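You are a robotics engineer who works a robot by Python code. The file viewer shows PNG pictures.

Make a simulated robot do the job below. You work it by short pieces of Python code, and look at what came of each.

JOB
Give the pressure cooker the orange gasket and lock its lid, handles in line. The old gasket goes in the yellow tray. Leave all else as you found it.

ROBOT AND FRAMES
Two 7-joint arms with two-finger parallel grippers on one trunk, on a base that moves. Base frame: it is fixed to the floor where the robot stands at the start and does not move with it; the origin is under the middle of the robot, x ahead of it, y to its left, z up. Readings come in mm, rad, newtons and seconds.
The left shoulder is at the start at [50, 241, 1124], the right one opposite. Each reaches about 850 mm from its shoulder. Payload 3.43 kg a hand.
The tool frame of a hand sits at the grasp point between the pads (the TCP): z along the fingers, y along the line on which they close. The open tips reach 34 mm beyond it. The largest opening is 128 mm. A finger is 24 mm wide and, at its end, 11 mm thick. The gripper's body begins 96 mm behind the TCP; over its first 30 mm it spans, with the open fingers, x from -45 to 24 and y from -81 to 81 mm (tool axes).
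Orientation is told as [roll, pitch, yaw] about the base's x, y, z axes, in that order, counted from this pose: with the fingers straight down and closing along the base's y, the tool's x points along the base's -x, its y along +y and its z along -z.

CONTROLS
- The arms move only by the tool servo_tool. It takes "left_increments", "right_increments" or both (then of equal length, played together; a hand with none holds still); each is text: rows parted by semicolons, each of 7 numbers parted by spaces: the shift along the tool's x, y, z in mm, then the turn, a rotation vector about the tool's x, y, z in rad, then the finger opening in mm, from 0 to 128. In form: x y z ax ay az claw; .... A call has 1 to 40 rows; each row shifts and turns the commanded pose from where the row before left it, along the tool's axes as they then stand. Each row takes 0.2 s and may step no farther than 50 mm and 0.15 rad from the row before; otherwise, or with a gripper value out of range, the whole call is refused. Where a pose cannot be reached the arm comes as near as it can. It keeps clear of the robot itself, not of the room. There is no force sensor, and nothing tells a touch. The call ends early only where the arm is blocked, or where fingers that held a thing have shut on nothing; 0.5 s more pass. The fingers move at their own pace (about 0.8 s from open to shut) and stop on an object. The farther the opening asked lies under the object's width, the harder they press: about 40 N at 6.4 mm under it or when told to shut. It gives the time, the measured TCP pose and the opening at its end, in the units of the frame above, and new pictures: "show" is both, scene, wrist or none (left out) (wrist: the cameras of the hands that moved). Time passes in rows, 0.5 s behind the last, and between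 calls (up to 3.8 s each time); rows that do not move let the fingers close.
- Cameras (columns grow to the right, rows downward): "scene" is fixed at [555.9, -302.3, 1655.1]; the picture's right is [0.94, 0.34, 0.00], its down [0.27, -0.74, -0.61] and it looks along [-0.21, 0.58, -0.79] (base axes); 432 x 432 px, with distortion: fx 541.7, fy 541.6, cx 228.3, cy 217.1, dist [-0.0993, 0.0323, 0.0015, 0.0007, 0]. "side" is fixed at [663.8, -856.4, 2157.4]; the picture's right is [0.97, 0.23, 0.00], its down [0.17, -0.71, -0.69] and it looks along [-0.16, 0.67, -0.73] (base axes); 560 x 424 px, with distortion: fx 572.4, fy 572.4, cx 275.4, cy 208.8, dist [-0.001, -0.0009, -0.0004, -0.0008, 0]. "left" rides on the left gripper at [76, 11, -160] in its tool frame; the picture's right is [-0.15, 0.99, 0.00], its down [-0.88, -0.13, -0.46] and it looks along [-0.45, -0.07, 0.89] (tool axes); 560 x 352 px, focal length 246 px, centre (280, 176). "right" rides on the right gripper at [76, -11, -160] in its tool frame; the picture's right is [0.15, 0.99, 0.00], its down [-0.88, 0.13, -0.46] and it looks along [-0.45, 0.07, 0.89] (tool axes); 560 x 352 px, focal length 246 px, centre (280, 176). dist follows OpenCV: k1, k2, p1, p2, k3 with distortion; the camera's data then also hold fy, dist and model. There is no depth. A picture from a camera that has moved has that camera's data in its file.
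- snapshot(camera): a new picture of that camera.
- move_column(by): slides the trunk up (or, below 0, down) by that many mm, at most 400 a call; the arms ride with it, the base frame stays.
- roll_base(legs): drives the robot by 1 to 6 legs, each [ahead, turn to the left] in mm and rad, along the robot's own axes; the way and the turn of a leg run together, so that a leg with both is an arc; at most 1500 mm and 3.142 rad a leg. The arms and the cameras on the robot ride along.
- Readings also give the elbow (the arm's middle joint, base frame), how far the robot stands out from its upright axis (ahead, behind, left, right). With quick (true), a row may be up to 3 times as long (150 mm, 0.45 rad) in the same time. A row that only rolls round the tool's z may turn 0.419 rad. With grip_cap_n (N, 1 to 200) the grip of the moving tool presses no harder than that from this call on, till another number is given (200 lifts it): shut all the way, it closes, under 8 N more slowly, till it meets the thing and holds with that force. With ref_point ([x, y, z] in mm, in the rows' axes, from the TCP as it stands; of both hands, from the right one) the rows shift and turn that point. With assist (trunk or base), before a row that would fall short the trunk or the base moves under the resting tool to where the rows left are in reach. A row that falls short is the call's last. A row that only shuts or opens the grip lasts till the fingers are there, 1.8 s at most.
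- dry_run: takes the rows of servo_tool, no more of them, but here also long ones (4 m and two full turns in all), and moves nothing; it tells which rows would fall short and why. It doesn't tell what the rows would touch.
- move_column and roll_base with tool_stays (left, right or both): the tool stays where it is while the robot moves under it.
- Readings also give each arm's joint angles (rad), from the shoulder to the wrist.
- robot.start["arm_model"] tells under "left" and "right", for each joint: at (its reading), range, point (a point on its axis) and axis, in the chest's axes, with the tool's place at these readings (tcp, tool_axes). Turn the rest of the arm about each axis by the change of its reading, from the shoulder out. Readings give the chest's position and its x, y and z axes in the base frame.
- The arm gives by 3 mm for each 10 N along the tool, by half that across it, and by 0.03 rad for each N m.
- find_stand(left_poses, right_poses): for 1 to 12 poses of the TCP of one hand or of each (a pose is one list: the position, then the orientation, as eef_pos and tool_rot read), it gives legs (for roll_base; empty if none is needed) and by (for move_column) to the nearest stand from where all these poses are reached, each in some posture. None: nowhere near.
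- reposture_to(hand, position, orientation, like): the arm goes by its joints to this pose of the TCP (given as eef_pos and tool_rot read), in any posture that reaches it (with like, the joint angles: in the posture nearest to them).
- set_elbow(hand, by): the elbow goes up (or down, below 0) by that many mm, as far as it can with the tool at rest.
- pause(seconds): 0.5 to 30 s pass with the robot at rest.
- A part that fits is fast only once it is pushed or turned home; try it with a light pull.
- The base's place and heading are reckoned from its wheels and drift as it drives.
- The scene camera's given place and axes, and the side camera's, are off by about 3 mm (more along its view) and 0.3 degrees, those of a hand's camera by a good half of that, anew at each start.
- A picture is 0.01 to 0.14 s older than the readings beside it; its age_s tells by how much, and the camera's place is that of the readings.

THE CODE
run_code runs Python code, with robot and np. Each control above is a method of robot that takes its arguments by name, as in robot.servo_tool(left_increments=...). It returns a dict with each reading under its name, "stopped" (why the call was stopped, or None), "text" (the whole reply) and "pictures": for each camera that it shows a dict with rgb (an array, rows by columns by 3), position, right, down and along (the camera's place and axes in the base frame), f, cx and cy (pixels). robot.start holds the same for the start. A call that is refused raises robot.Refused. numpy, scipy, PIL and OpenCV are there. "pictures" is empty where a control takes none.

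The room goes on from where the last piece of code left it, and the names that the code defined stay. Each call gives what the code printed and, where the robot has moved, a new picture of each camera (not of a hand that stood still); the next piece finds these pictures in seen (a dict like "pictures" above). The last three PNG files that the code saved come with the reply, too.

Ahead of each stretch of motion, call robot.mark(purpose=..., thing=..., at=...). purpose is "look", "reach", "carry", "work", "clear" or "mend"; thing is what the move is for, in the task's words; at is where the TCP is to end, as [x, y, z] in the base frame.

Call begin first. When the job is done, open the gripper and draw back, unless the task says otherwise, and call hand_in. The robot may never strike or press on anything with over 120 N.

Request:
begin()

```text
The code runs in /workdir/runs/start0.
t: 0.0
left_eef_pos: [402.4, 310.5, 1162.7]
left_tool_rot: [0.002, 0.002, 0.0]
left_opening: 128.3
left_joint angles: [2.871, -0.321, 2.55, 1.606, 0.414, 1.487, 2.567]
left_elbow: [146.0, 153.5, 1408.4]
right_eef_pos: [302.6, -33.9, 1205.3]
right_tool_rot: [0.004, -0.003, 0.0]
right_opening: 128.1
right_joint angles: [2.204, 0.267, -1.232, 1.595, -0.887, 1.981, -1.555]
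right_elbow: [291.0, -303.9, 1306.8]
trunk travel left (down, up): [-295.0, 106.0]
robot x, y, heading: [-0.6, -0.9, 0.003]
stands out: [449.0, 280.0, 391.0, 369.0]
chest position: [-0.2, -0.1, 1124.4]
chest axes: [[1.0, 0.0, 0.0], [0.0, 1.0, 0.0], [0.0, 0.0, 1.0]]
at 0 s; pictures: scene, right, left, side
```

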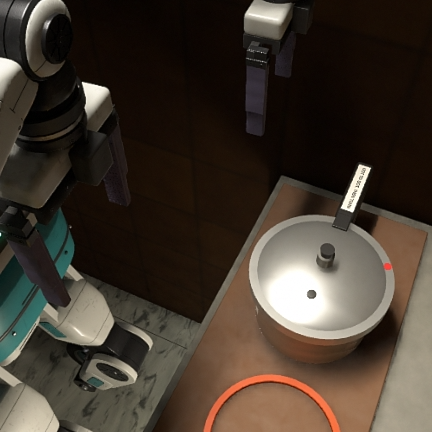

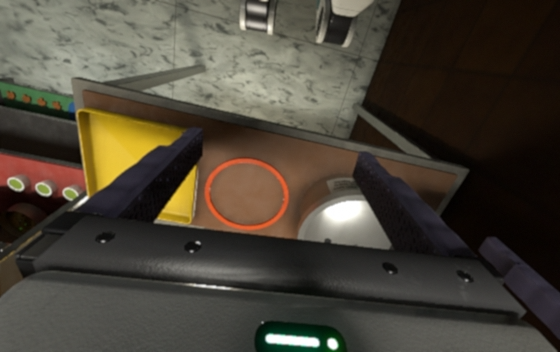

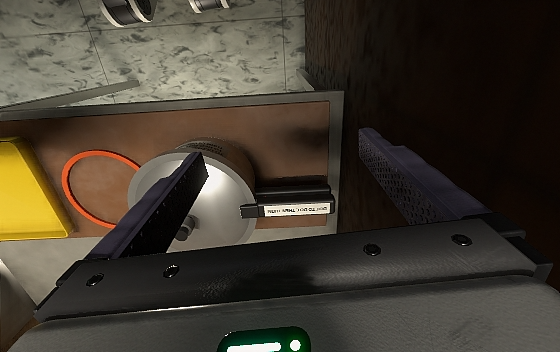

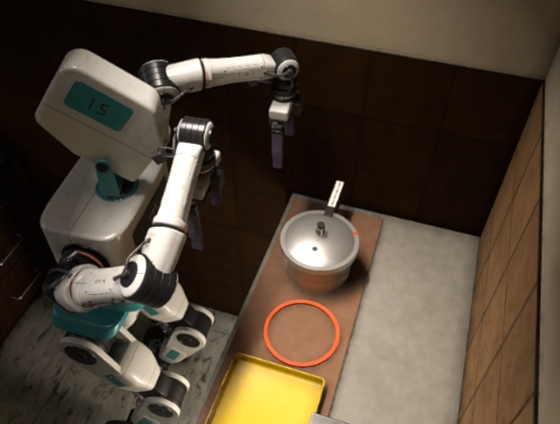

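```python
from PIL import Image
import cv2
print(robot.start.keys())
P=robot.start['pictures']
for k,v in P.items():
    print(k,{a:(b if a!='rgb' else b.shape) for a,b in v.items()})
def crop(p,box,s,name):
    im=Image.fromarray(p['rgb']).crop(box); im=im.resize((int(im.width*s),int(im.height*s)),Image.BICUBIC); im.save(name)
crop(P['scene'],(220,140,432,380),5,'a.png')
crop(P['left'],(110,110,360,260),5,'b.png')
crop(P['side'],(190,160,420,424),4.5,'c.png')
print(robot.start['arm_model'])
```

```text
dict_keys(['stopped', 'text', 't', 'left_eef_pos', 'left_tool_rot', 'left_opening', 'left_joint angles', 'left_elbow', 'right_eef_pos', 'right_tool_rot', 'right_opening', 'right_joint angles', 'right_elbow', 'trunk travel left (down, up)', 'robot x, y, heading', 'stands out', 'chest position', 'chest axes', 'pictures', 'arm_model'])
scene {'position': array([ 555.9, -302.3, 1655.1]), 'right': array([0.9407, 0.3392, 0.    ]), 'down': array([ 0.2682, -0.7437, -0.6123]), 'along': array([-0.2077,  0.576 , -0.7906]), 'f': 541.7, 'cx': 228.3, 'cy': 217.1, 'fy': 541.6, 'dist': array([-0.0993,  0.0323,  0.0015,  0.0007,  0.    ]), 'model': 'radial', 'age_s': 0.019, 'rgb': (432, 432, 3)}
right {'position': array([ 227.9,  -45.7, 1366.4]), 'right': array([-0.1454,  0.9894,  0.0015]), 'down': array([0.8799, 0.1286, 0.4574]), 'along': array([ 0.4523,  0.0679, -0.8893]), 'f': 245.6, 'cx': 280.0, 'cy': 176.0, 'age_s': 0.024, 'rgb': (352, 560, 3)}
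left {'position': array([ 326.7,  322.3, 1324.7]), 'right': array([ 1.462e-01,  9.892e-01, -9.000e-04]), 'down': array([ 0.8811, -0.1298,  0.4548]), 'along': array([ 0.4498, -0.0672, -0.8906]), 'f': 245.6, 'cx': 280.0, 'cy': 176.0, 'age_s': 0.039, 'rgb': (352, 560, 3)}
side {'position': array([ 663.8, -856.4, 2157.4]), 'right': array([0.9722, 0.2341, 0.    ]), 'down': array([ 0.1699, -0.7057, -0.6879]), 'along': array([-0.161 ,  0.6687, -0.7258]), 'f': 572.4, 'cx': 275.4, 'cy': 208.8, 'fy': 572.4, 'dist': array([-0.001 , -0.0009, -0.0004, -0.0008,  0.    ]), 'model': 'radial', 'age_s': 0.028, 'rgb': (424, 560, 3)}
{'left': {'at': [2.87089, -0.32027, 2.54905, 1.60518, 0.41417, 1.48685, 2.56808], 'range': [[-1.15192, 2.96706], [-0.40143, 2.56563], [-2.56563, 2.56563], [0.03491, 2.51327], [-2.86234, 2.86234], [-2.00713, 2.00713], [-3.00197, 3.00197]], 'point': [[50.0, 176.8, 0.0], [50.0, 241.2, 0.0], [73.6, 211.9, 85.1], [145.6, 154.2, 282.5], [231.6, 200.1, 292.7], [402.4, 310.4, 275.6], [402.4, 310.4, 220.6]], 'axis': [[0.0, -1.0, 0.0], [-0.9636, 0.0, 0.2674], [-0.2538, 0.3148, -0.9146], [-0.4682, 0.7874, 0.401], [-0.8371, -0.5405, 0.0839], [-0.5425, 0.8401, 0.0], [0.0, 0.0, 1.0]], 'slides': [False, False, False, False, False, False, False], 'tcp': [402.4, 310.4, 39.6], 'tool_axes': [[-1.0, 0.0001, 0.0], [0.0001, 1.0, 0.0], [0.0, 0.0, -1.0]]}, 'right': {'at': [2.20348, 0.26704, -1.23308, 1.59523, -0.88593, 1.98077, -1.55561], 'range': [[-1.15192, 2.96706], [-0.40143, 2.56563], [-2.56563, 2.56563], [0.03491, 2.51327], [-2.86234, 2.86234], [-2.00713, 2.00713], [-3.00197, 3.00197]], 'point': [[50.0, -176.7, 0.0], [50.0, -241.1, 0.0], [122.3, -265.7, 53.0], [291.2, -304.8, 185.1], [305.4, -221.6, 235.2], [302.5, -34.7, 316.8], [302.6, -34.6, 261.8]], 'axis': [[0.0, -1.0, 0.0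], [0.5914, 0.0, -0.8064], [0.7778, -0.2639, 0.5704], [-0.6285, -0.3196, 0.7091], [-0.0142, 0.9162, 0.4004], [-0.9999, -0.015, -0.0009], [0.0009, 0.0021, -1.0]], 'slides': [False, False, False, False, False, False, False], 'tcp': [302.7, -34.2, 80.8], 'tool_axes': [[-1.0, 0.0002, -0.0009], [0.0002, 1.0, 0.0021], [0.0009, 0.0021, -1.0]]}}
at 0 s; pictures: a.png, b.png, c.png
```

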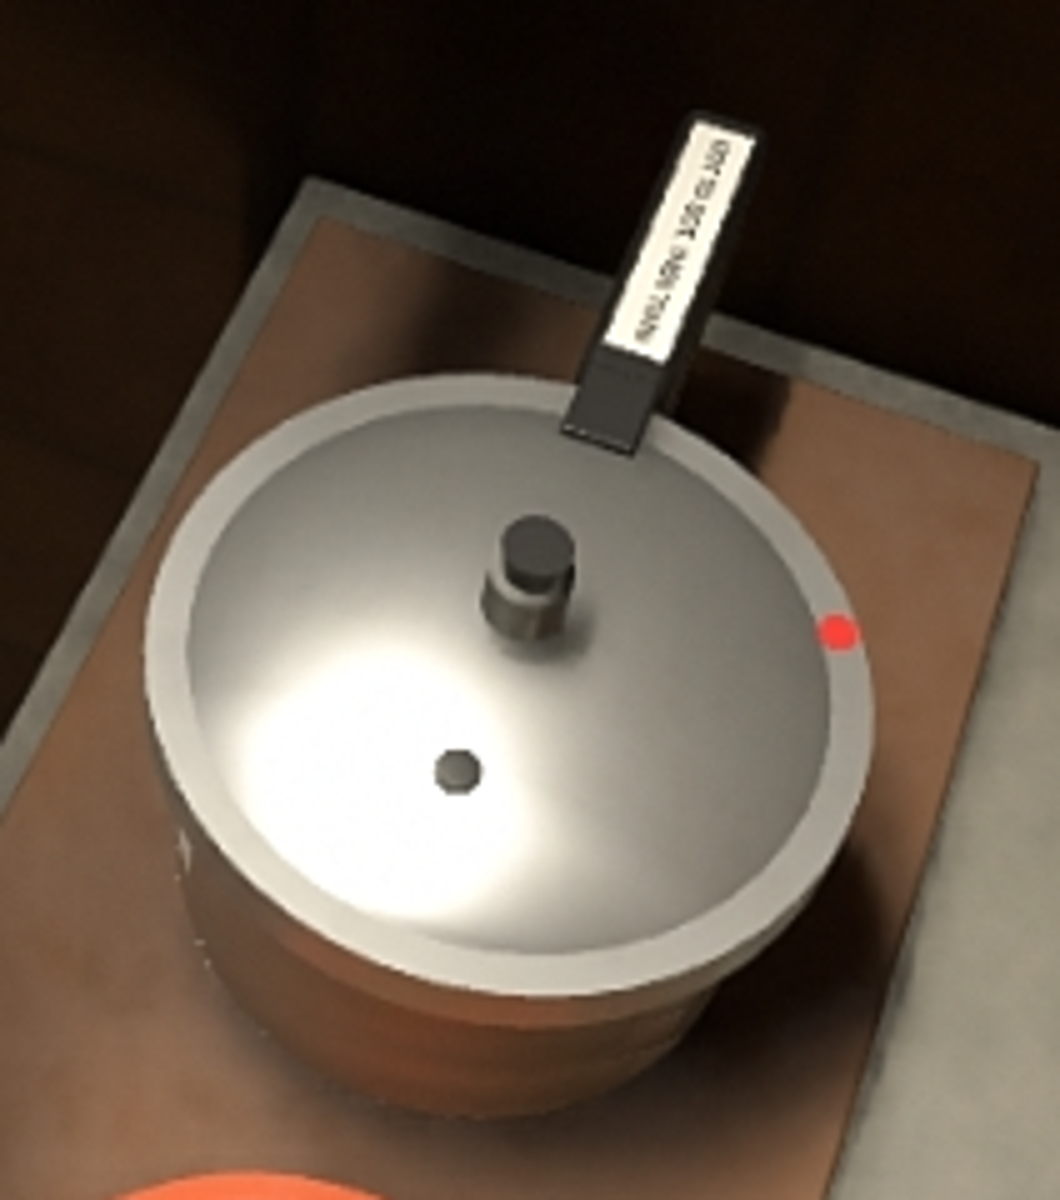

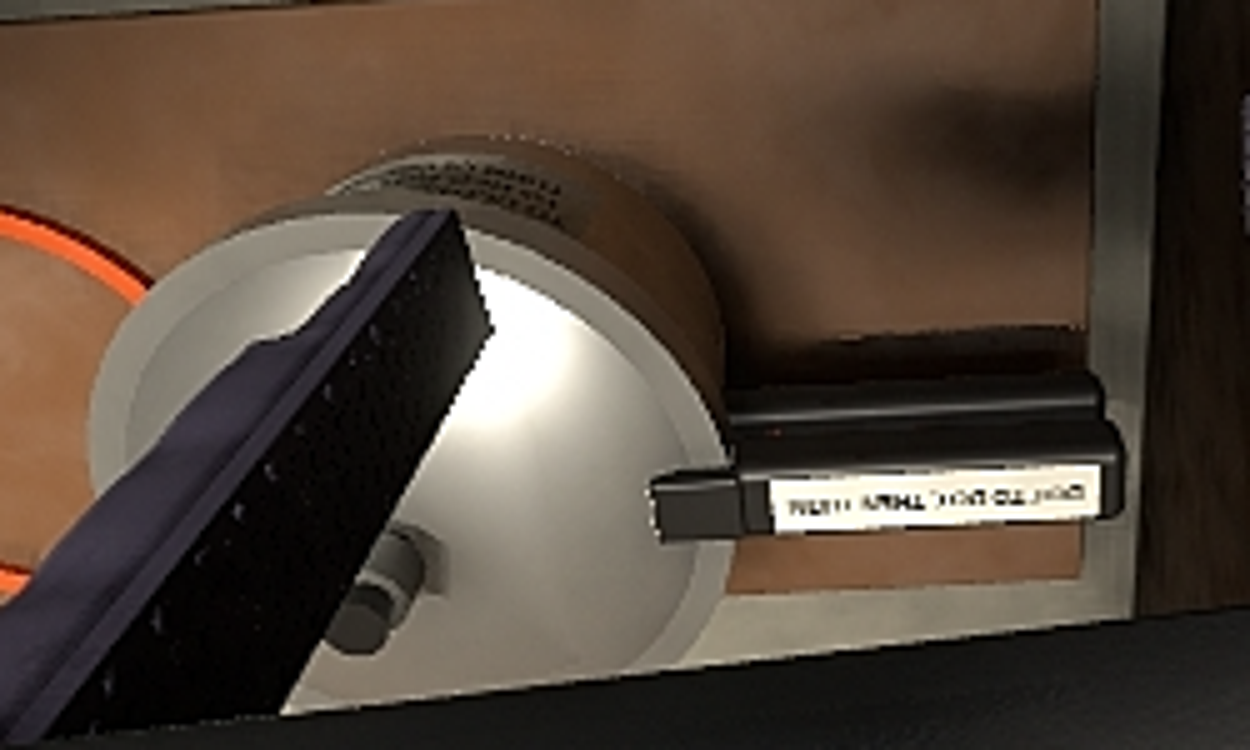

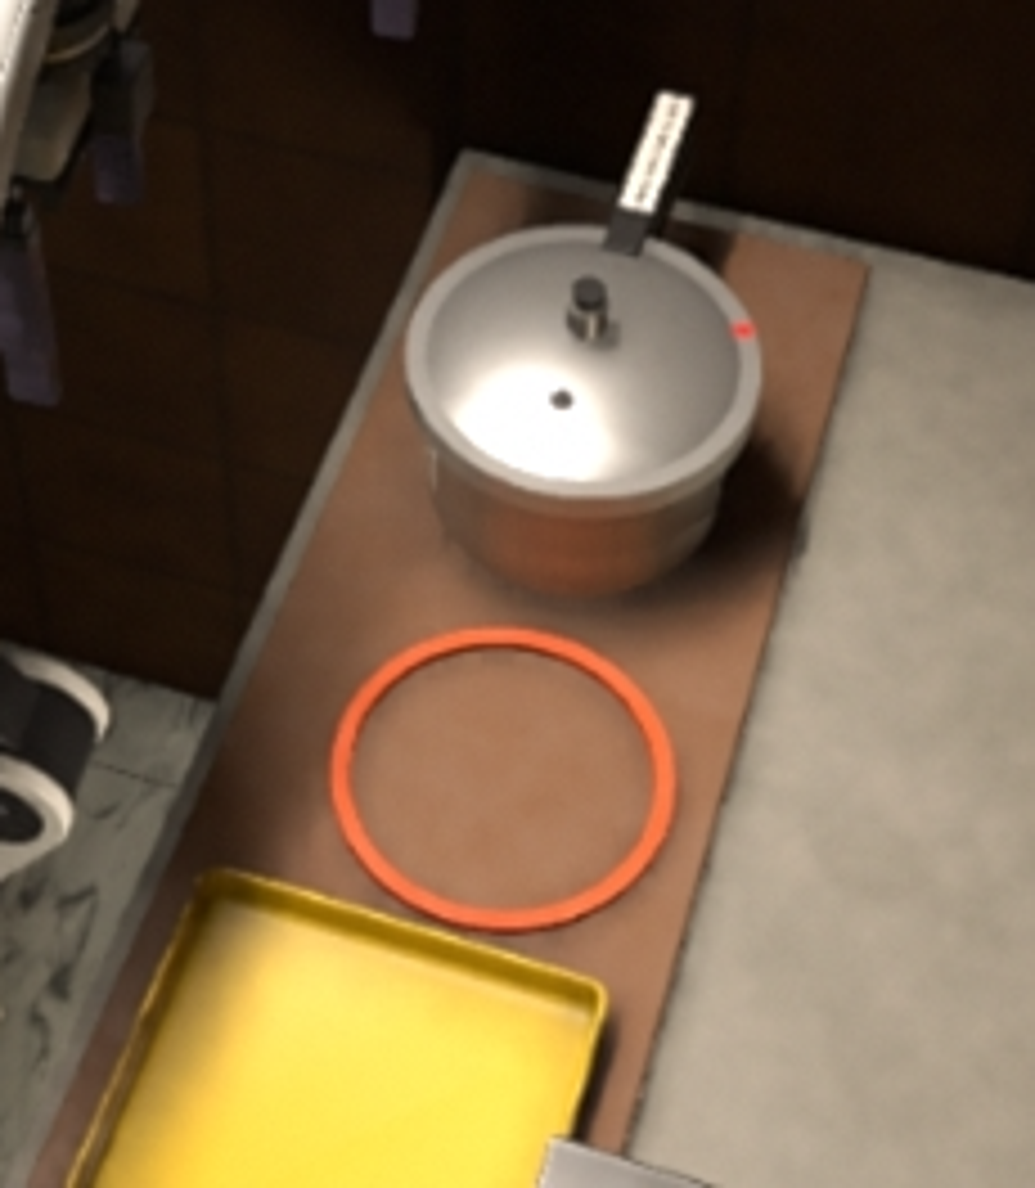

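```python
def snap(cam,n=1):
    acc=None
    for i in range(n):
        r=robot.snapshot(camera=cam); p=r['pictures'][cam]
        acc=p['rgb'].astype(float) if acc is None else acc+p['rgb']
    p=dict(p); p['rgb']=(acc/n).round().astype(np.uint8); return p
S0={c:snap(c,3) for c in ['scene','side','left','right']}
def crop(p,box,s,name,g=1.0,rot=0):
    a=p['rgb']
    if g!=1: a=(255*(a/255.)**g).astype(np.uint8)
    im=Image.fromarray(a).crop(box); im=im.resize((int(im.width*s),int(im.height*s)),Image.BICUBIC)
    if rot: im=im.rotate(rot,expand=True)
    im.save(name)
crop(S0['right'],(0,50,480,270),3,'a.png',0.7)
crop(S0['left'],(165,125,245,170),14,'b.png',0.6,180)
crop(S0['side'],(0,0,560,424),2.4,'c.png',0.55)
```

```text
at 0 s; pictures: a.png, b.png, c.png
```

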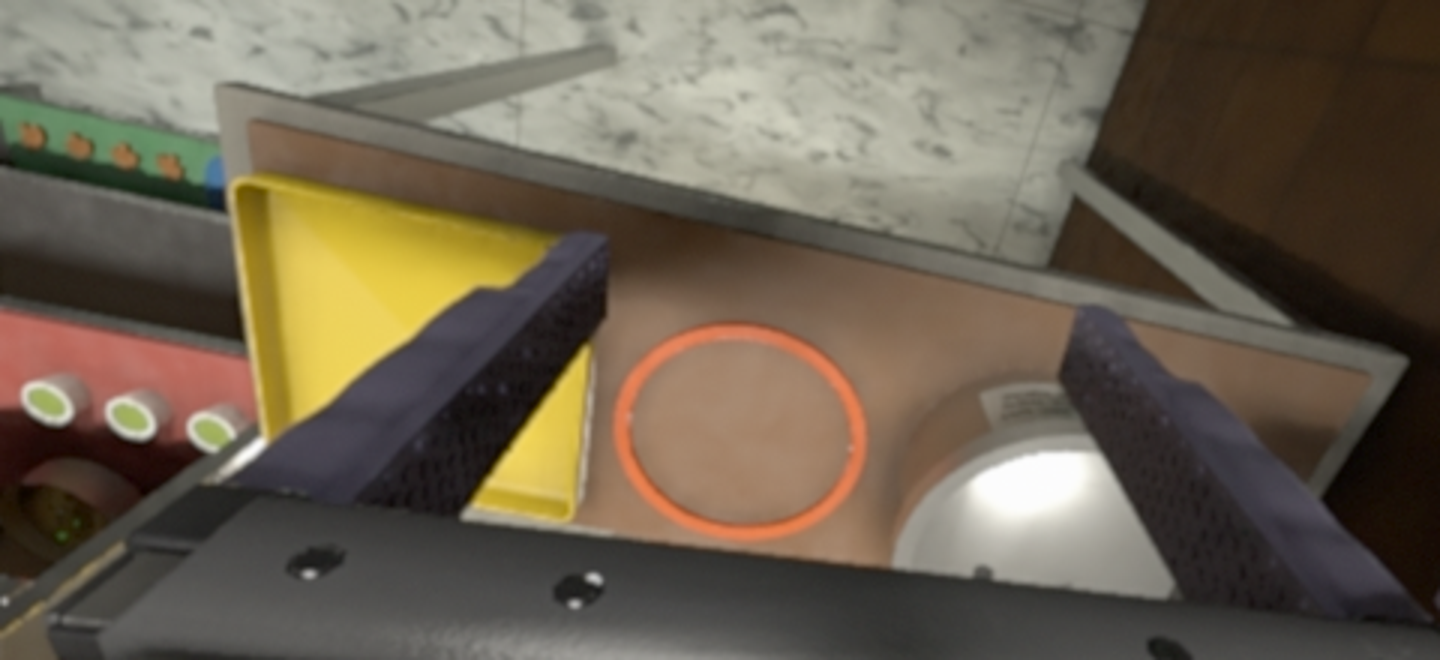

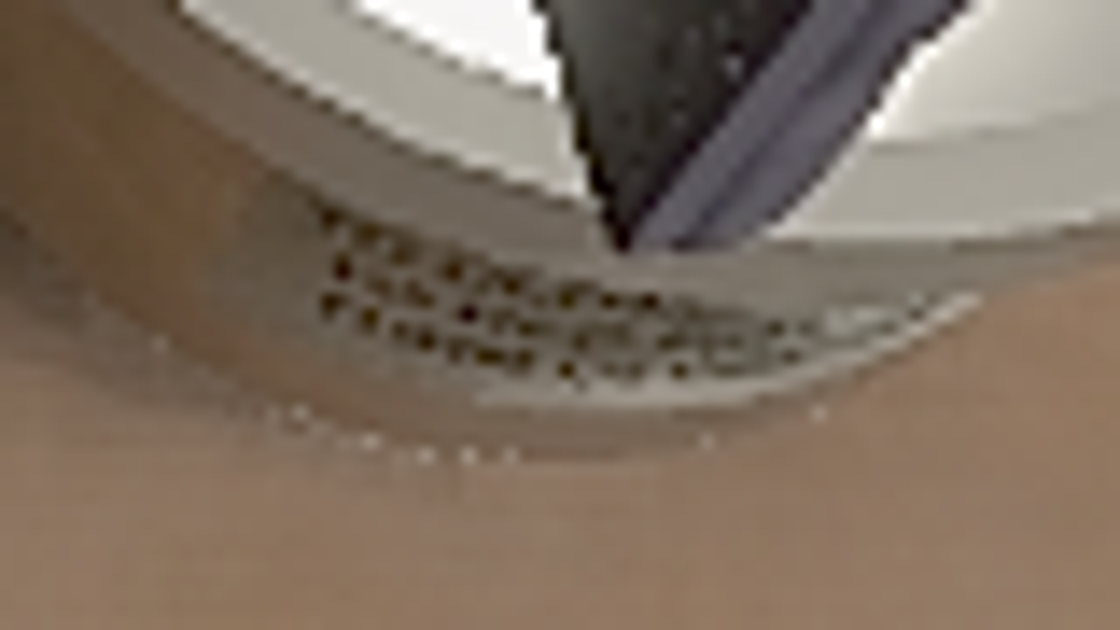

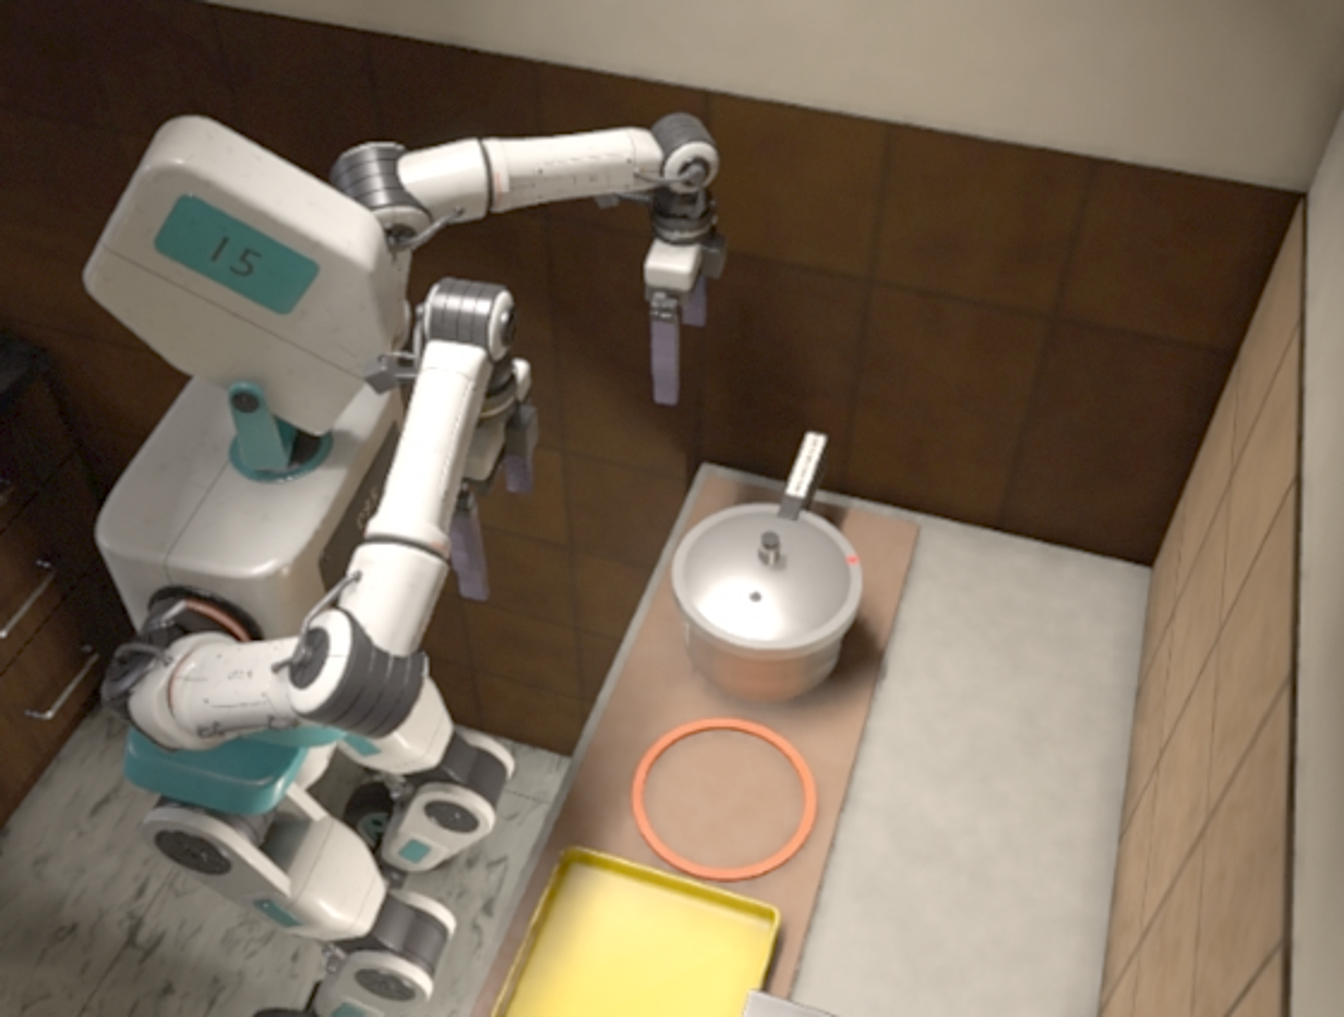

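```python
from scipy.optimize import least_squares
from scipy.spatial.transform import Rotation as Rot
np.set_printoptions(precision=2,suppress=True,linewidth=150)
def KD(p):
    K=np.array([[p['f'],0,p['cx']],[0,p.get('fy',p['f']),p['cy']],[0,0,1.]])
    return K,np.array(p.get('dist',np.zeros(5)),float)
def Rm(p): return np.array([p['right'],p['down'],p['along']],float)
def ray(p,uv):
    K,D=KD(p); n=cv2.undistortPoints(np.array(uv,float).reshape(-1,1,2),K,D).reshape(-1,2)
    d=np.c_[n,np.ones(len(n))]@Rm(p); d/=np.linalg.norm(d,axis=1)[:,None]
    return d if np.ndim(uv)>1 else d[0]
def proj(p,X):
    K,D=KD(p); X=np.array(X,float); c=(X.reshape(-1,3)-p['position'])@Rm(p).T
    x=c[:,0]/c[:,2]; y=c[:,1]/c[:,2]; r2=x*x+y*y
    k=1+D[0]*r2+D[1]*r2**2+D[4]*r2**3
    xd=x*k+2*D[2]*x*y+D[3]*(r2+2*x*x); yd=y*k+D[2]*(r2+2*y*y)+2*D[3]*x*y
    o=np.c_[K[0,0]*xd+K[0,2],K[1,1]*yd+K[1,2]]
    return o if X.ndim>1 else o[0]
def onz(p,uv,z):
    d=ray(p,uv); 
    t=(z-p['position'][2])/d[...,2]
    return p['position']+d*np.array(t)[...,None]
def tri(obs):
    A=np.zeros((3,3));b=np.zeros(3)
    for p,uv in obs:
        d=ray(p,uv);M=np.eye(3)-np.outer(d,d);A+=M;b+=M@p['position']
    X=np.linalg.solve(A,b)
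    return X,[ (proj(p,X)-np.array(uv)).round(1) for p,uv in obs]
sc,sd,L,R=S0['scene'],S0['side'],S0['left'],S0['right']
a=lambda x,y:(220+x/5,140+y/5); b=lambda x,y:(110+x/5,110+y/5); c=lambda x,y:(190+x/4.5,160+y/4.5); d=lambda x,y:(x/3,50+y/3)
print('valve top',tri([(sc,a(537,545)),(L,b(357,630)),(sd,c(590,292))]))
print('red dot',tri([(sc,a(838,633)),(sd,c(743,331))]))
print('small',tri([(sc,a(458,770)),(sd,c(561,398)),(R,d(983,572))]))
print('label far -x',tri([(sc,a(696,121)),(L,b(1100,465)),(sd,c(660,93))]))
print('label far +x',tri([(sc,a(756,138)),(L,b(1097,518)),(sd,c(693,99))]))
print('label near -x',tri([(sc,a(604,342)),(L,b(771,479)),(sd,c(617,205))]))
print('label near +x',tri([(sc,a(665,363)),(L,b(776,532)),(sd,c(652,213))]))
print('table corner',tri([(sc,a(308,176)),(L,(344,90)),(sd,c(463,150)),(R,d(1408,357))]))
print('mat corner',tri([(sc,a(320,215)),(L,(330,101)),(sd,c(472,175)),(R,d(1370,376))]))
print('mat corner2',tri([(sc,a(1040,463)),(L,b(1080,577)),(sd,c(869,264))]))
print('tray corner',tri([(sd,c(607,985)),(R,d(575,520))]))
```

```text
valve top (array([ 544.75,  141.55, 1041.74]), [array([ 2.7, -1. ]), array([-0.8, -1.1]), array([-0.6,  0.3])])
red dot (array([633.69, 180.07, 986.82]), [array([ 1.7, -1. ]), array([-0.8,  0.6])])
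small (array([ 539.17,   91.96, 1000.59]), [array([ 1.9, -2.5]), array([-0.6,  0.7]), array([-1. , -0.5])])
label far -x (array([553.23, 368.52, 990.91]), [array([ 1.9, -1.8]), array([-0.9, -1.1]), array([-0.3,  0.7])])
label far +x (array([574.32, 366.86, 991.48]), [array([ 2. , -1.7]), array([-0.6, -0.7]), array([-0.6,  0.7])])
label near -x (array([543.9 , 262.71, 990.37]), [array([ 1.5, -1.6]), array([-0.7, -0.9]), array([-0.2,  0.6])])
label near +x (array([565.09, 260.84, 990.41]), [array([ 2.2, -1.4]), array([-0.6, -0.8]), array([-0.6,  0.6])])
table corner (array([409.43, 430.08, 845.14]), [array([ 1.5, -1.6]), array([0. , 0.5]), array([-0.9,  0.5]), array([-0.8, -0.4])])
mat corner (array([423.32, 400.04, 855.65]), [array([ 2. , -0.6]), array([-0.7,  0.5]), array([-0.6, -0.1]), array([-0.1, -1.2])])
mat corner2 (array([707.19, 374.85, 857.62]), [array([ 1.5, -1.7]), array([-0.5, -0.6]), array([-0.3,  0.7])])
tray corner (array([ 628.4 , -202.71,  889.34]), [array([ 0.2, -0.1]), array([-0.2, -0.3])])
at 0 s; pictures: none, as the robot has not moved
```

```python
from scipy.ndimage import map_coordinates, gaussian_filter
def samp(p,uv,ch=None):
    im=p['rgb'].astype(float)
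    uv=np.array(uv); sh=uv.shape[:-1]; uv=uv.reshape(-1,2)
    o=np.stack([map_coordinates(im[...,k],[uv[:,1]-.5,uv[:,0]-.5],order=3,mode='constant') for k in range(3)],-1)
    return o.reshape(*sh,3)
def ortho(p,z,x0,x1,y0,y1,s=3,g=1,grid=50):
    # picture: right=+x, up=+y
    xs=np.arange(x0,x1,1/s); ys=np.arange(y1,y0,-1/s)
    X,Y=np.meshgrid(xs,ys); uv=proj(p,np.c_[X.ravel(),Y.ravel(),np.full(X.size,z)]).reshape(*X.shape,2).astype(np.float32)
    im=cv2.remap(p['rgb'],uv[...,0]-.5,uv[...,1]-.5,cv2.INTER_CUBIC)
    im=(255*(im/255.)**g).astype(np.uint8)
    if grid:
        for x in range(int(np.ceil(x0/grid)*grid),int(x1),grid):
            for y in range(int(np.ceil(y0/grid)*grid),int(y1),grid):
                cv2.drawMarker(im,(int((x-x0)*s),int((y1-y)*s)),(0,255,255),cv2.MARKER_CROSS,7,1)
    return im
ims=[ortho(p,985,420,670,20,400,2,0.7) for p in (sc,sd,L)]
Image.fromarray(np.hstack(ims)).save('a.png')
ims=[ortho(p,858,330,730,-520,80,1.5,0.8) for p in (sd,R,L)]
Image.fromarray(np.hstack(ims)).save('b.png')
def cyl(p,cx,cy,r,a0,a1,z0,z1,s=8):
    an=np.radians(np.linspace(a0,a1,int(abs(np.radians(a1-a0))*r*s))); zs=np.arange(z1,z0,-1/s)
    A,Z=np.meshgrid(an,zs); uv=proj(p,np.c_[cx+r*np.cos(A.ravel()),cy+r*np.sin(A.ravel()),Z.ravel()]).reshape(*A.shape,2).astype(np.float32)
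    return cv2.remap(p['rgb'],uv[...,0]-.5,uv[...,1]-.5,cv2.INTER_CUBIC)
im=np.vstack([cyl(p,544,141,93,125,225,855,965,5) for p in (L,R)])
Image.fromarray((255*(im/255.)**.6).astype(np.uint8)).save('c.png')
```

```text
at 0 s; pictures: a.png, b.png, c.png
```

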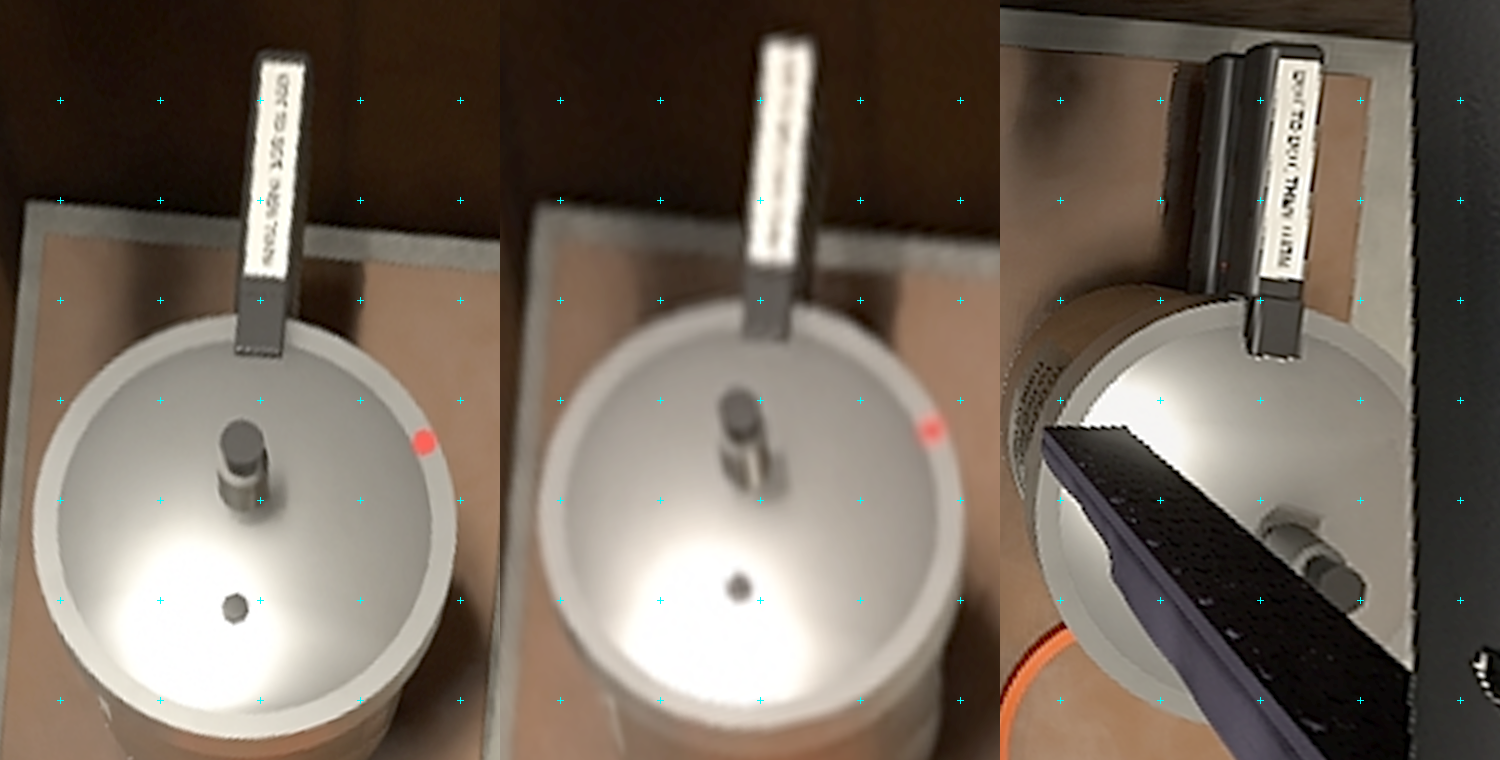

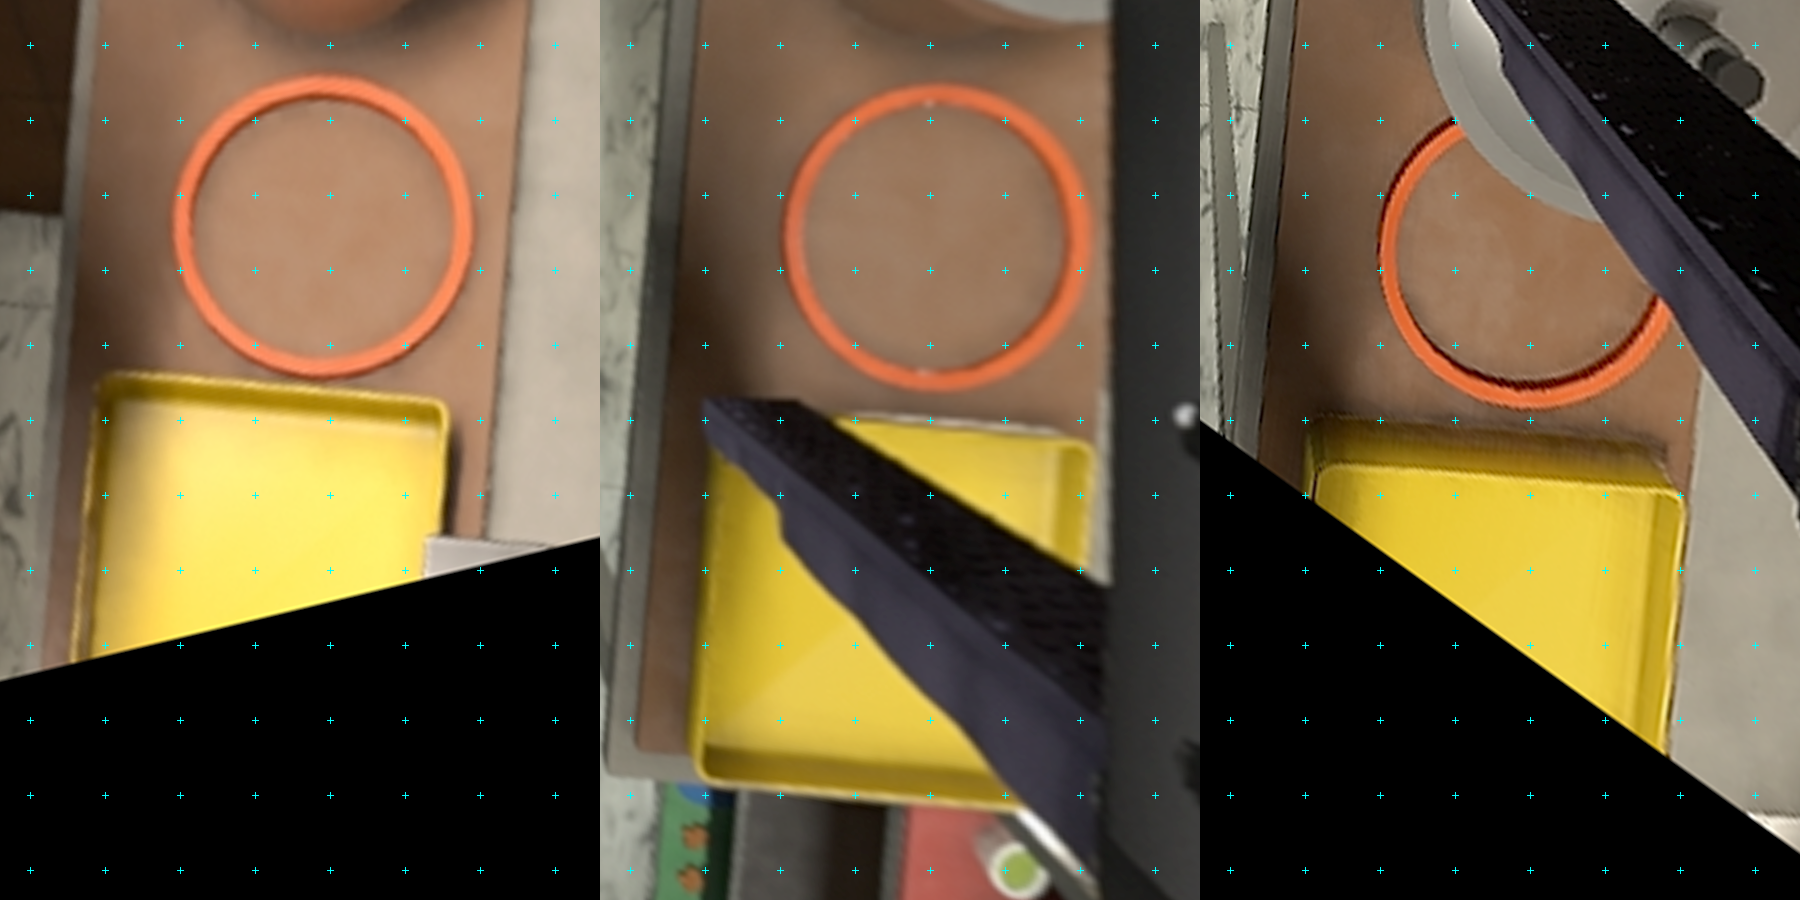

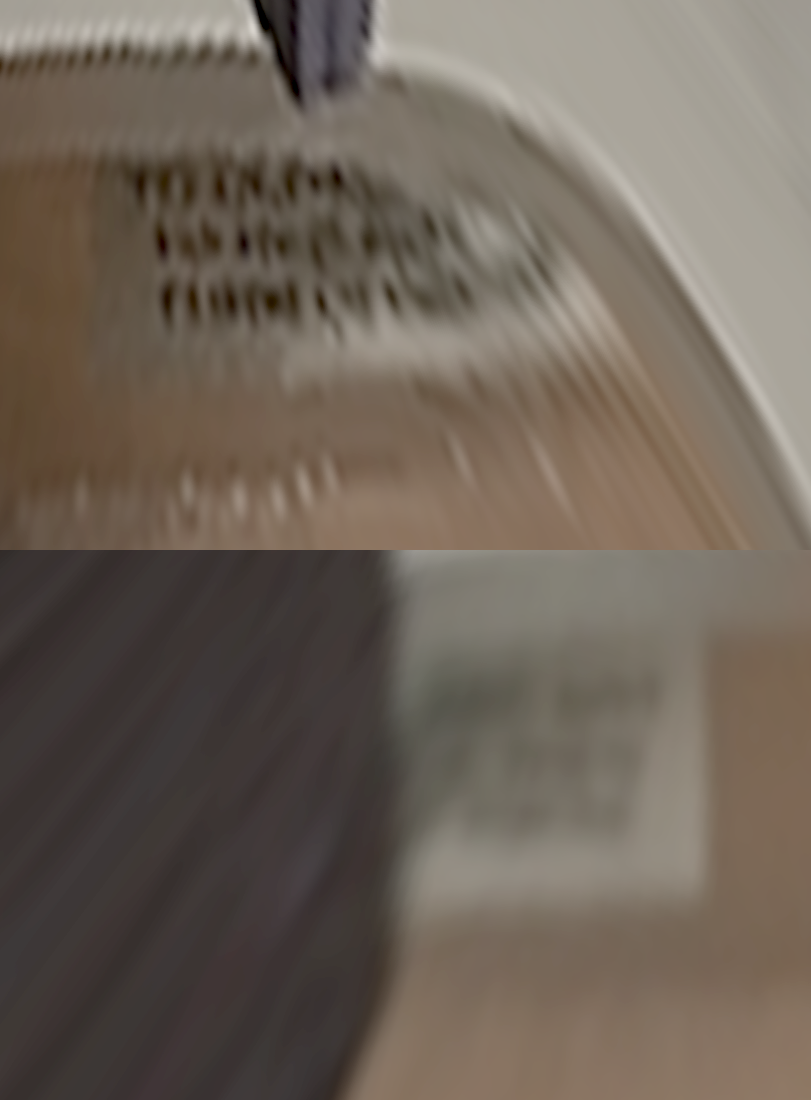

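```python
R0=np.diag([-1.,1,-1])
def Rtool(rpy): return Rot.from_euler('xyz',rpy).as_matrix()@R0
st=robot.start
def tips(st,h):
    Rt=Rtool(st[h+'_tool_rot']); p=np.array(st[h+'_eef_pos']); o=st[h+'_opening']/2
    return np.array([p+Rt@np.array([x,s*(o+t),34]) for s in(-1,1) for t in (0,11) for x in(-12,12)])
def over(p,box,s,pts=(),lines=(),g=.7):
    a=(255*(p['rgb']/255.)**g).astype(np.uint8)
    im=np.array(Image.fromarray(a).crop(box).resize((int((box[2]-box[0])*s),int((box[3]-box[1])*s)),Image.BICUBIC))
    for X in pts:
        u=(proj(p,X)-box[:2])*s; cv2.circle(im,(int(u[0]),int(u[1])),2,(0,255,0),-1)
    for Ln in lines:
        u=(proj(p,Ln)-box[:2])*s; cv2.polylines(im,[u.round().astype(np.int32)],False,(0,255,255),1)
    return im
i1=over(sc,(230,50,310,150),7,tips(st,'left')); i2=over(sc,(30,180,150,320),5,tips(st,'right'))
Image.fromarray(np.hstack([i1,i2])).save('a.png')
i1=over(sd,(255,115,315,175),11,tips(st,'left')); i2=over(sd,(175,195,235,255),11,tips(st,'right'))
Image.fromarray(np.hstack([i1,i2])).save('b.png')
i1=over(L,(170,110,400,200),6,tips(st,'left'),g=.5); i2=over(R,(170,110,400,200),6,tips(st,'right'),g=.5)
Image.fromarray(np.vstack([i1,i2])).save('c.png')
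```

```text
at 0 s; pictures: a.png, b.png, c.png
```

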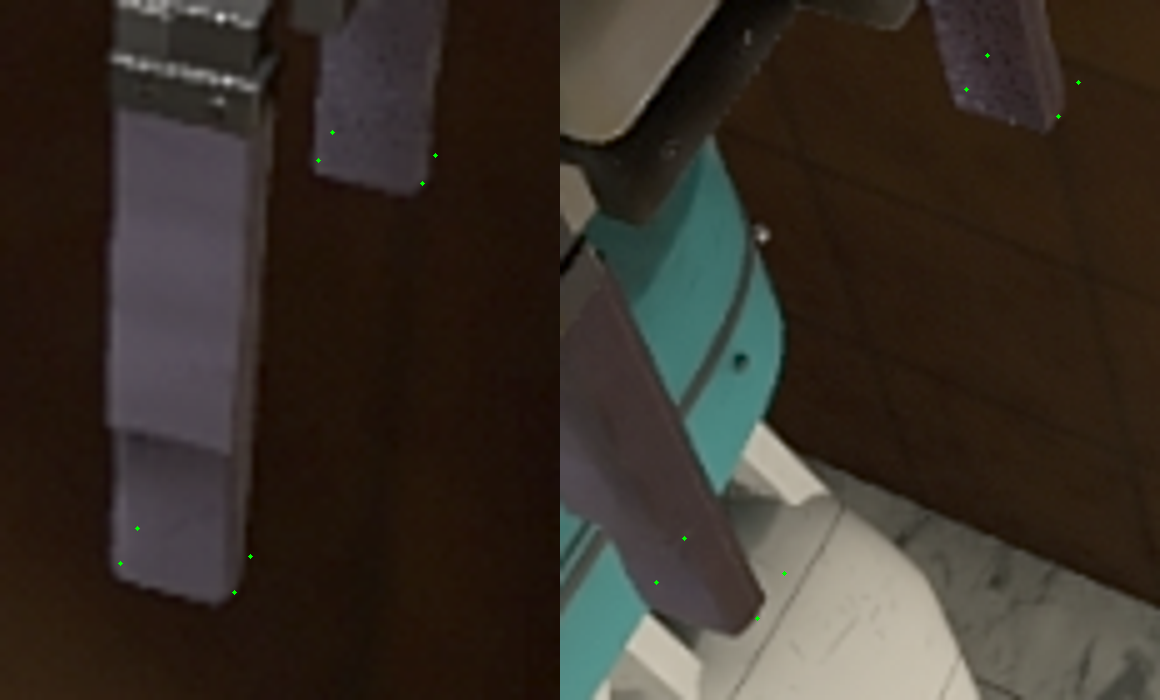

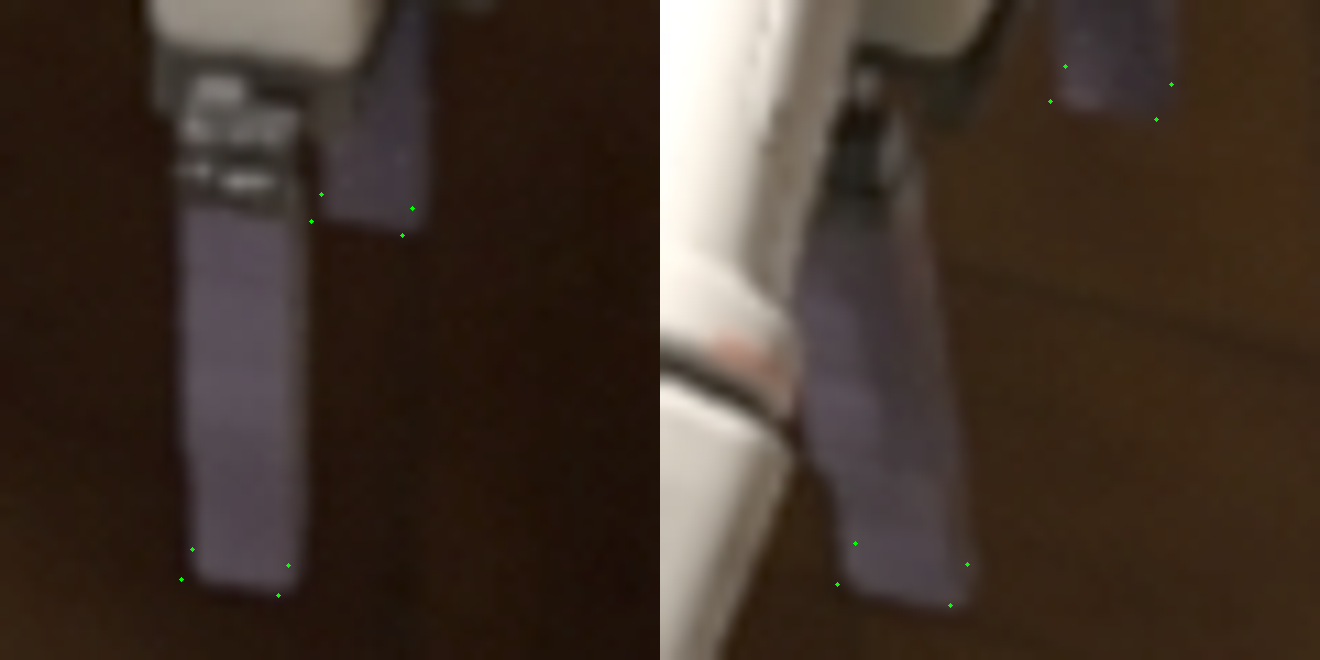

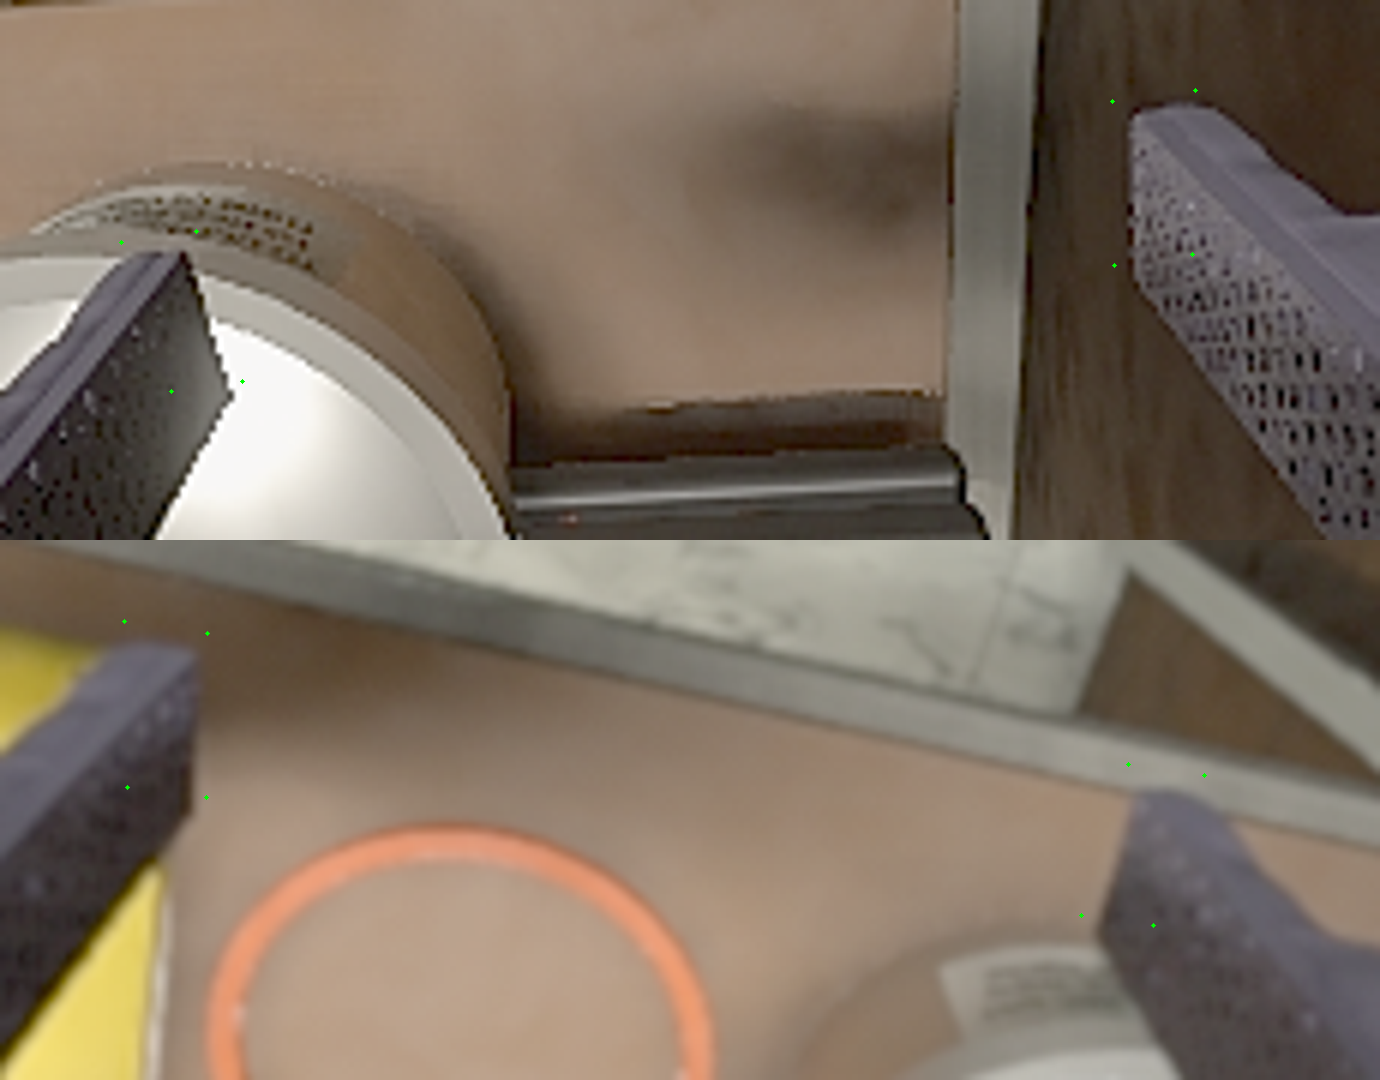

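```python
def circ(c,r,an=None):
    an=np.radians(np.arange(0,361,3) if an is None else an)
    return np.c_[c[0]+r*np.cos(an),c[1]+r*np.sin(an),np.full(len(an),c[2])]
def edges(p,c,r,an,w=3,feat=None,pol=0,mode='edge'):
    an=np.array(an,float); u0=proj(p,circ(c,r,an)); t=proj(p,circ(c,r,an+.1))-u0; t/=np.linalg.norm(t,axis=1)[:,None]
    n=np.c_[t[:,1],-t[:,0]]; o=proj(p,circ(c,r+1,an))-u0; n*=np.sign((n*o).sum(1))[:,None]
    s=np.arange(-w,w+.01,.1); out=[]
    for k in range(len(an)):
        pts=u0[k]+s[:,None,None]*n[k]+np.arange(-1,1.1,.5)[None,:,None]*t[k]
        H,W=p['rgb'].shape[:2]
        if pts[...,0].min()<1 or pts[...,1].min()<1 or pts[...,0].max()>W-1 or pts[...,1].max()>H-1: continue
        pf=pts.astype(np.float32)
        v=cv2.remap(p['rgb'].astype(np.float32),pf[...,0]-.5,pf[...,1]-.5,cv2.INTER_CUBIC).mean(1)
        f=v.mean(1) if feat is None else v@np.array(feat)
        g=np.gradient(gaussian_filter(f,4,mode='nearest')); g=abs(g) if pol==0 else g*pol
        i=g.argmax()
        if 2<i<len(s)-3: out.append(u0[k]+s[i]*n[k])
    return np.array(out)
def fitc(X):
    f=lambda q:np.hypot(X[:,0]-q[0],X[:,1]-q[1])-q[2]
    r=least_squares(f,[X[:,0].mean(),X[:,1].mean(),100],loss='soft_l1',f_scale=.5); return r.x,np.median(abs(r.fun))
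E={}
E['sc_lid']=edges(sc,(542.5,137,985),105.5,np.r_[-20:70:4,100:310:4],2,pol=-1,feat=[0,.3,.7])
E['sd_lid']=edges(sd,(545.5,144,985),105.5,np.r_[-20:70:4,100:310:4],2,pol=-1,feat=[0,.3,.7])
E['L_lid']=edges(L,(542,143,985),105.5,np.r_[50:72:3,97:155:3,178:255:3],2,pol=-1,feat=[0,.3,.7])
E['R_lid']=edges(R,(546,143,985),105.5,np.r_[185:270:3],3,pol=-1,feat=[0,.3,.7])
for k,p in (('sc',sc),('sd',sd),('L',L),('R',R)): print(k,fitc(onz(p,E[k+'_lid'],985)))
of=[1,-.3,-.7]
for k,p,cc,an in (('sc',sc,(544,-76,860),np.r_[20:190:3]),('sd',sd,(545,-72,860),np.r_[0:360:4]),('L',L,(548,-90,858),np.r_[125:325:4]),('R',R,(555,-78,858),np.r_[0:360:4])):
    E[k+'_go']=edges(p,cc,100,an,3,pol=-1,feat=of); E[k+'_gi']=edges(p,cc,88,an,3,pol=1,feat=of)
    for z in (860,868): print(k,z,fitc(onz(p,E[k+'_go'],z)),fitc(onz(p,E[k+'_gi'],z)))
```

```text
sc (array([542.03, 136.76, 105.81]), np.float64(0.08696779380865394))
sd (array([545.55, 143.03, 106.4 ]), np.float64(0.1992993040855069))
L (array([543.87, 143.02, 106.43]), np.float64(0.14546368997308434))
R (array([545.95, 145.13, 107.19]), np.float64(0.08677185673471399))
sc 860 (array([543.38, -79.83,  99.49]), np.float64(0.26834194282044876)) (array([542.76, -80.66,  88.62]), np.float64(0.19977824852350068))
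sc 868 (array([543.51, -82.06,  98.49]), np.float64(0.26561264612602997)) (array([542.9 , -82.89,  87.73]), np.float64(0.19776347189910837))
sd 860 (array([545.14, -71.7 ,  99.45]), np.float64(0.20007764300672903)) (array([544.83, -72.35,  87.73]), np.float64(0.22369989876806073))
sd 868 (array([545.88, -76.54,  98.84]), np.float64(0.1988334643426981)) (array([545.57, -77.18,  87.19]), np.float64(0.22225838523529973))
L 860 (array([550.25, -88.11, 101.07]), np.float64(0.15969213619231937)) (array([549.44, -87.44,  90.04]), np.float64(0.1785412832034794))
L 868 (array([546.4 , -81.04,  99.33]), np.float64(0.15692190396539019)) (array([545.6 , -80.38,  88.49]), np.float64(0.17561218030557058))
R 860 (array([553.29, -78.02, 101.32]), np.float64(0.22021649099909268)) (array([552.03, -77.93,  89.23]), np.float64(0.21901579000991944))
R 868 (array([548.15, -77.51,  99.72]), np.float64(0.2165824959078151)) (array([546.91, -77.42,  87.82]), np.float64(0.21558810999161437))
at 0 s; pictures: none, as the robot has not moved
```

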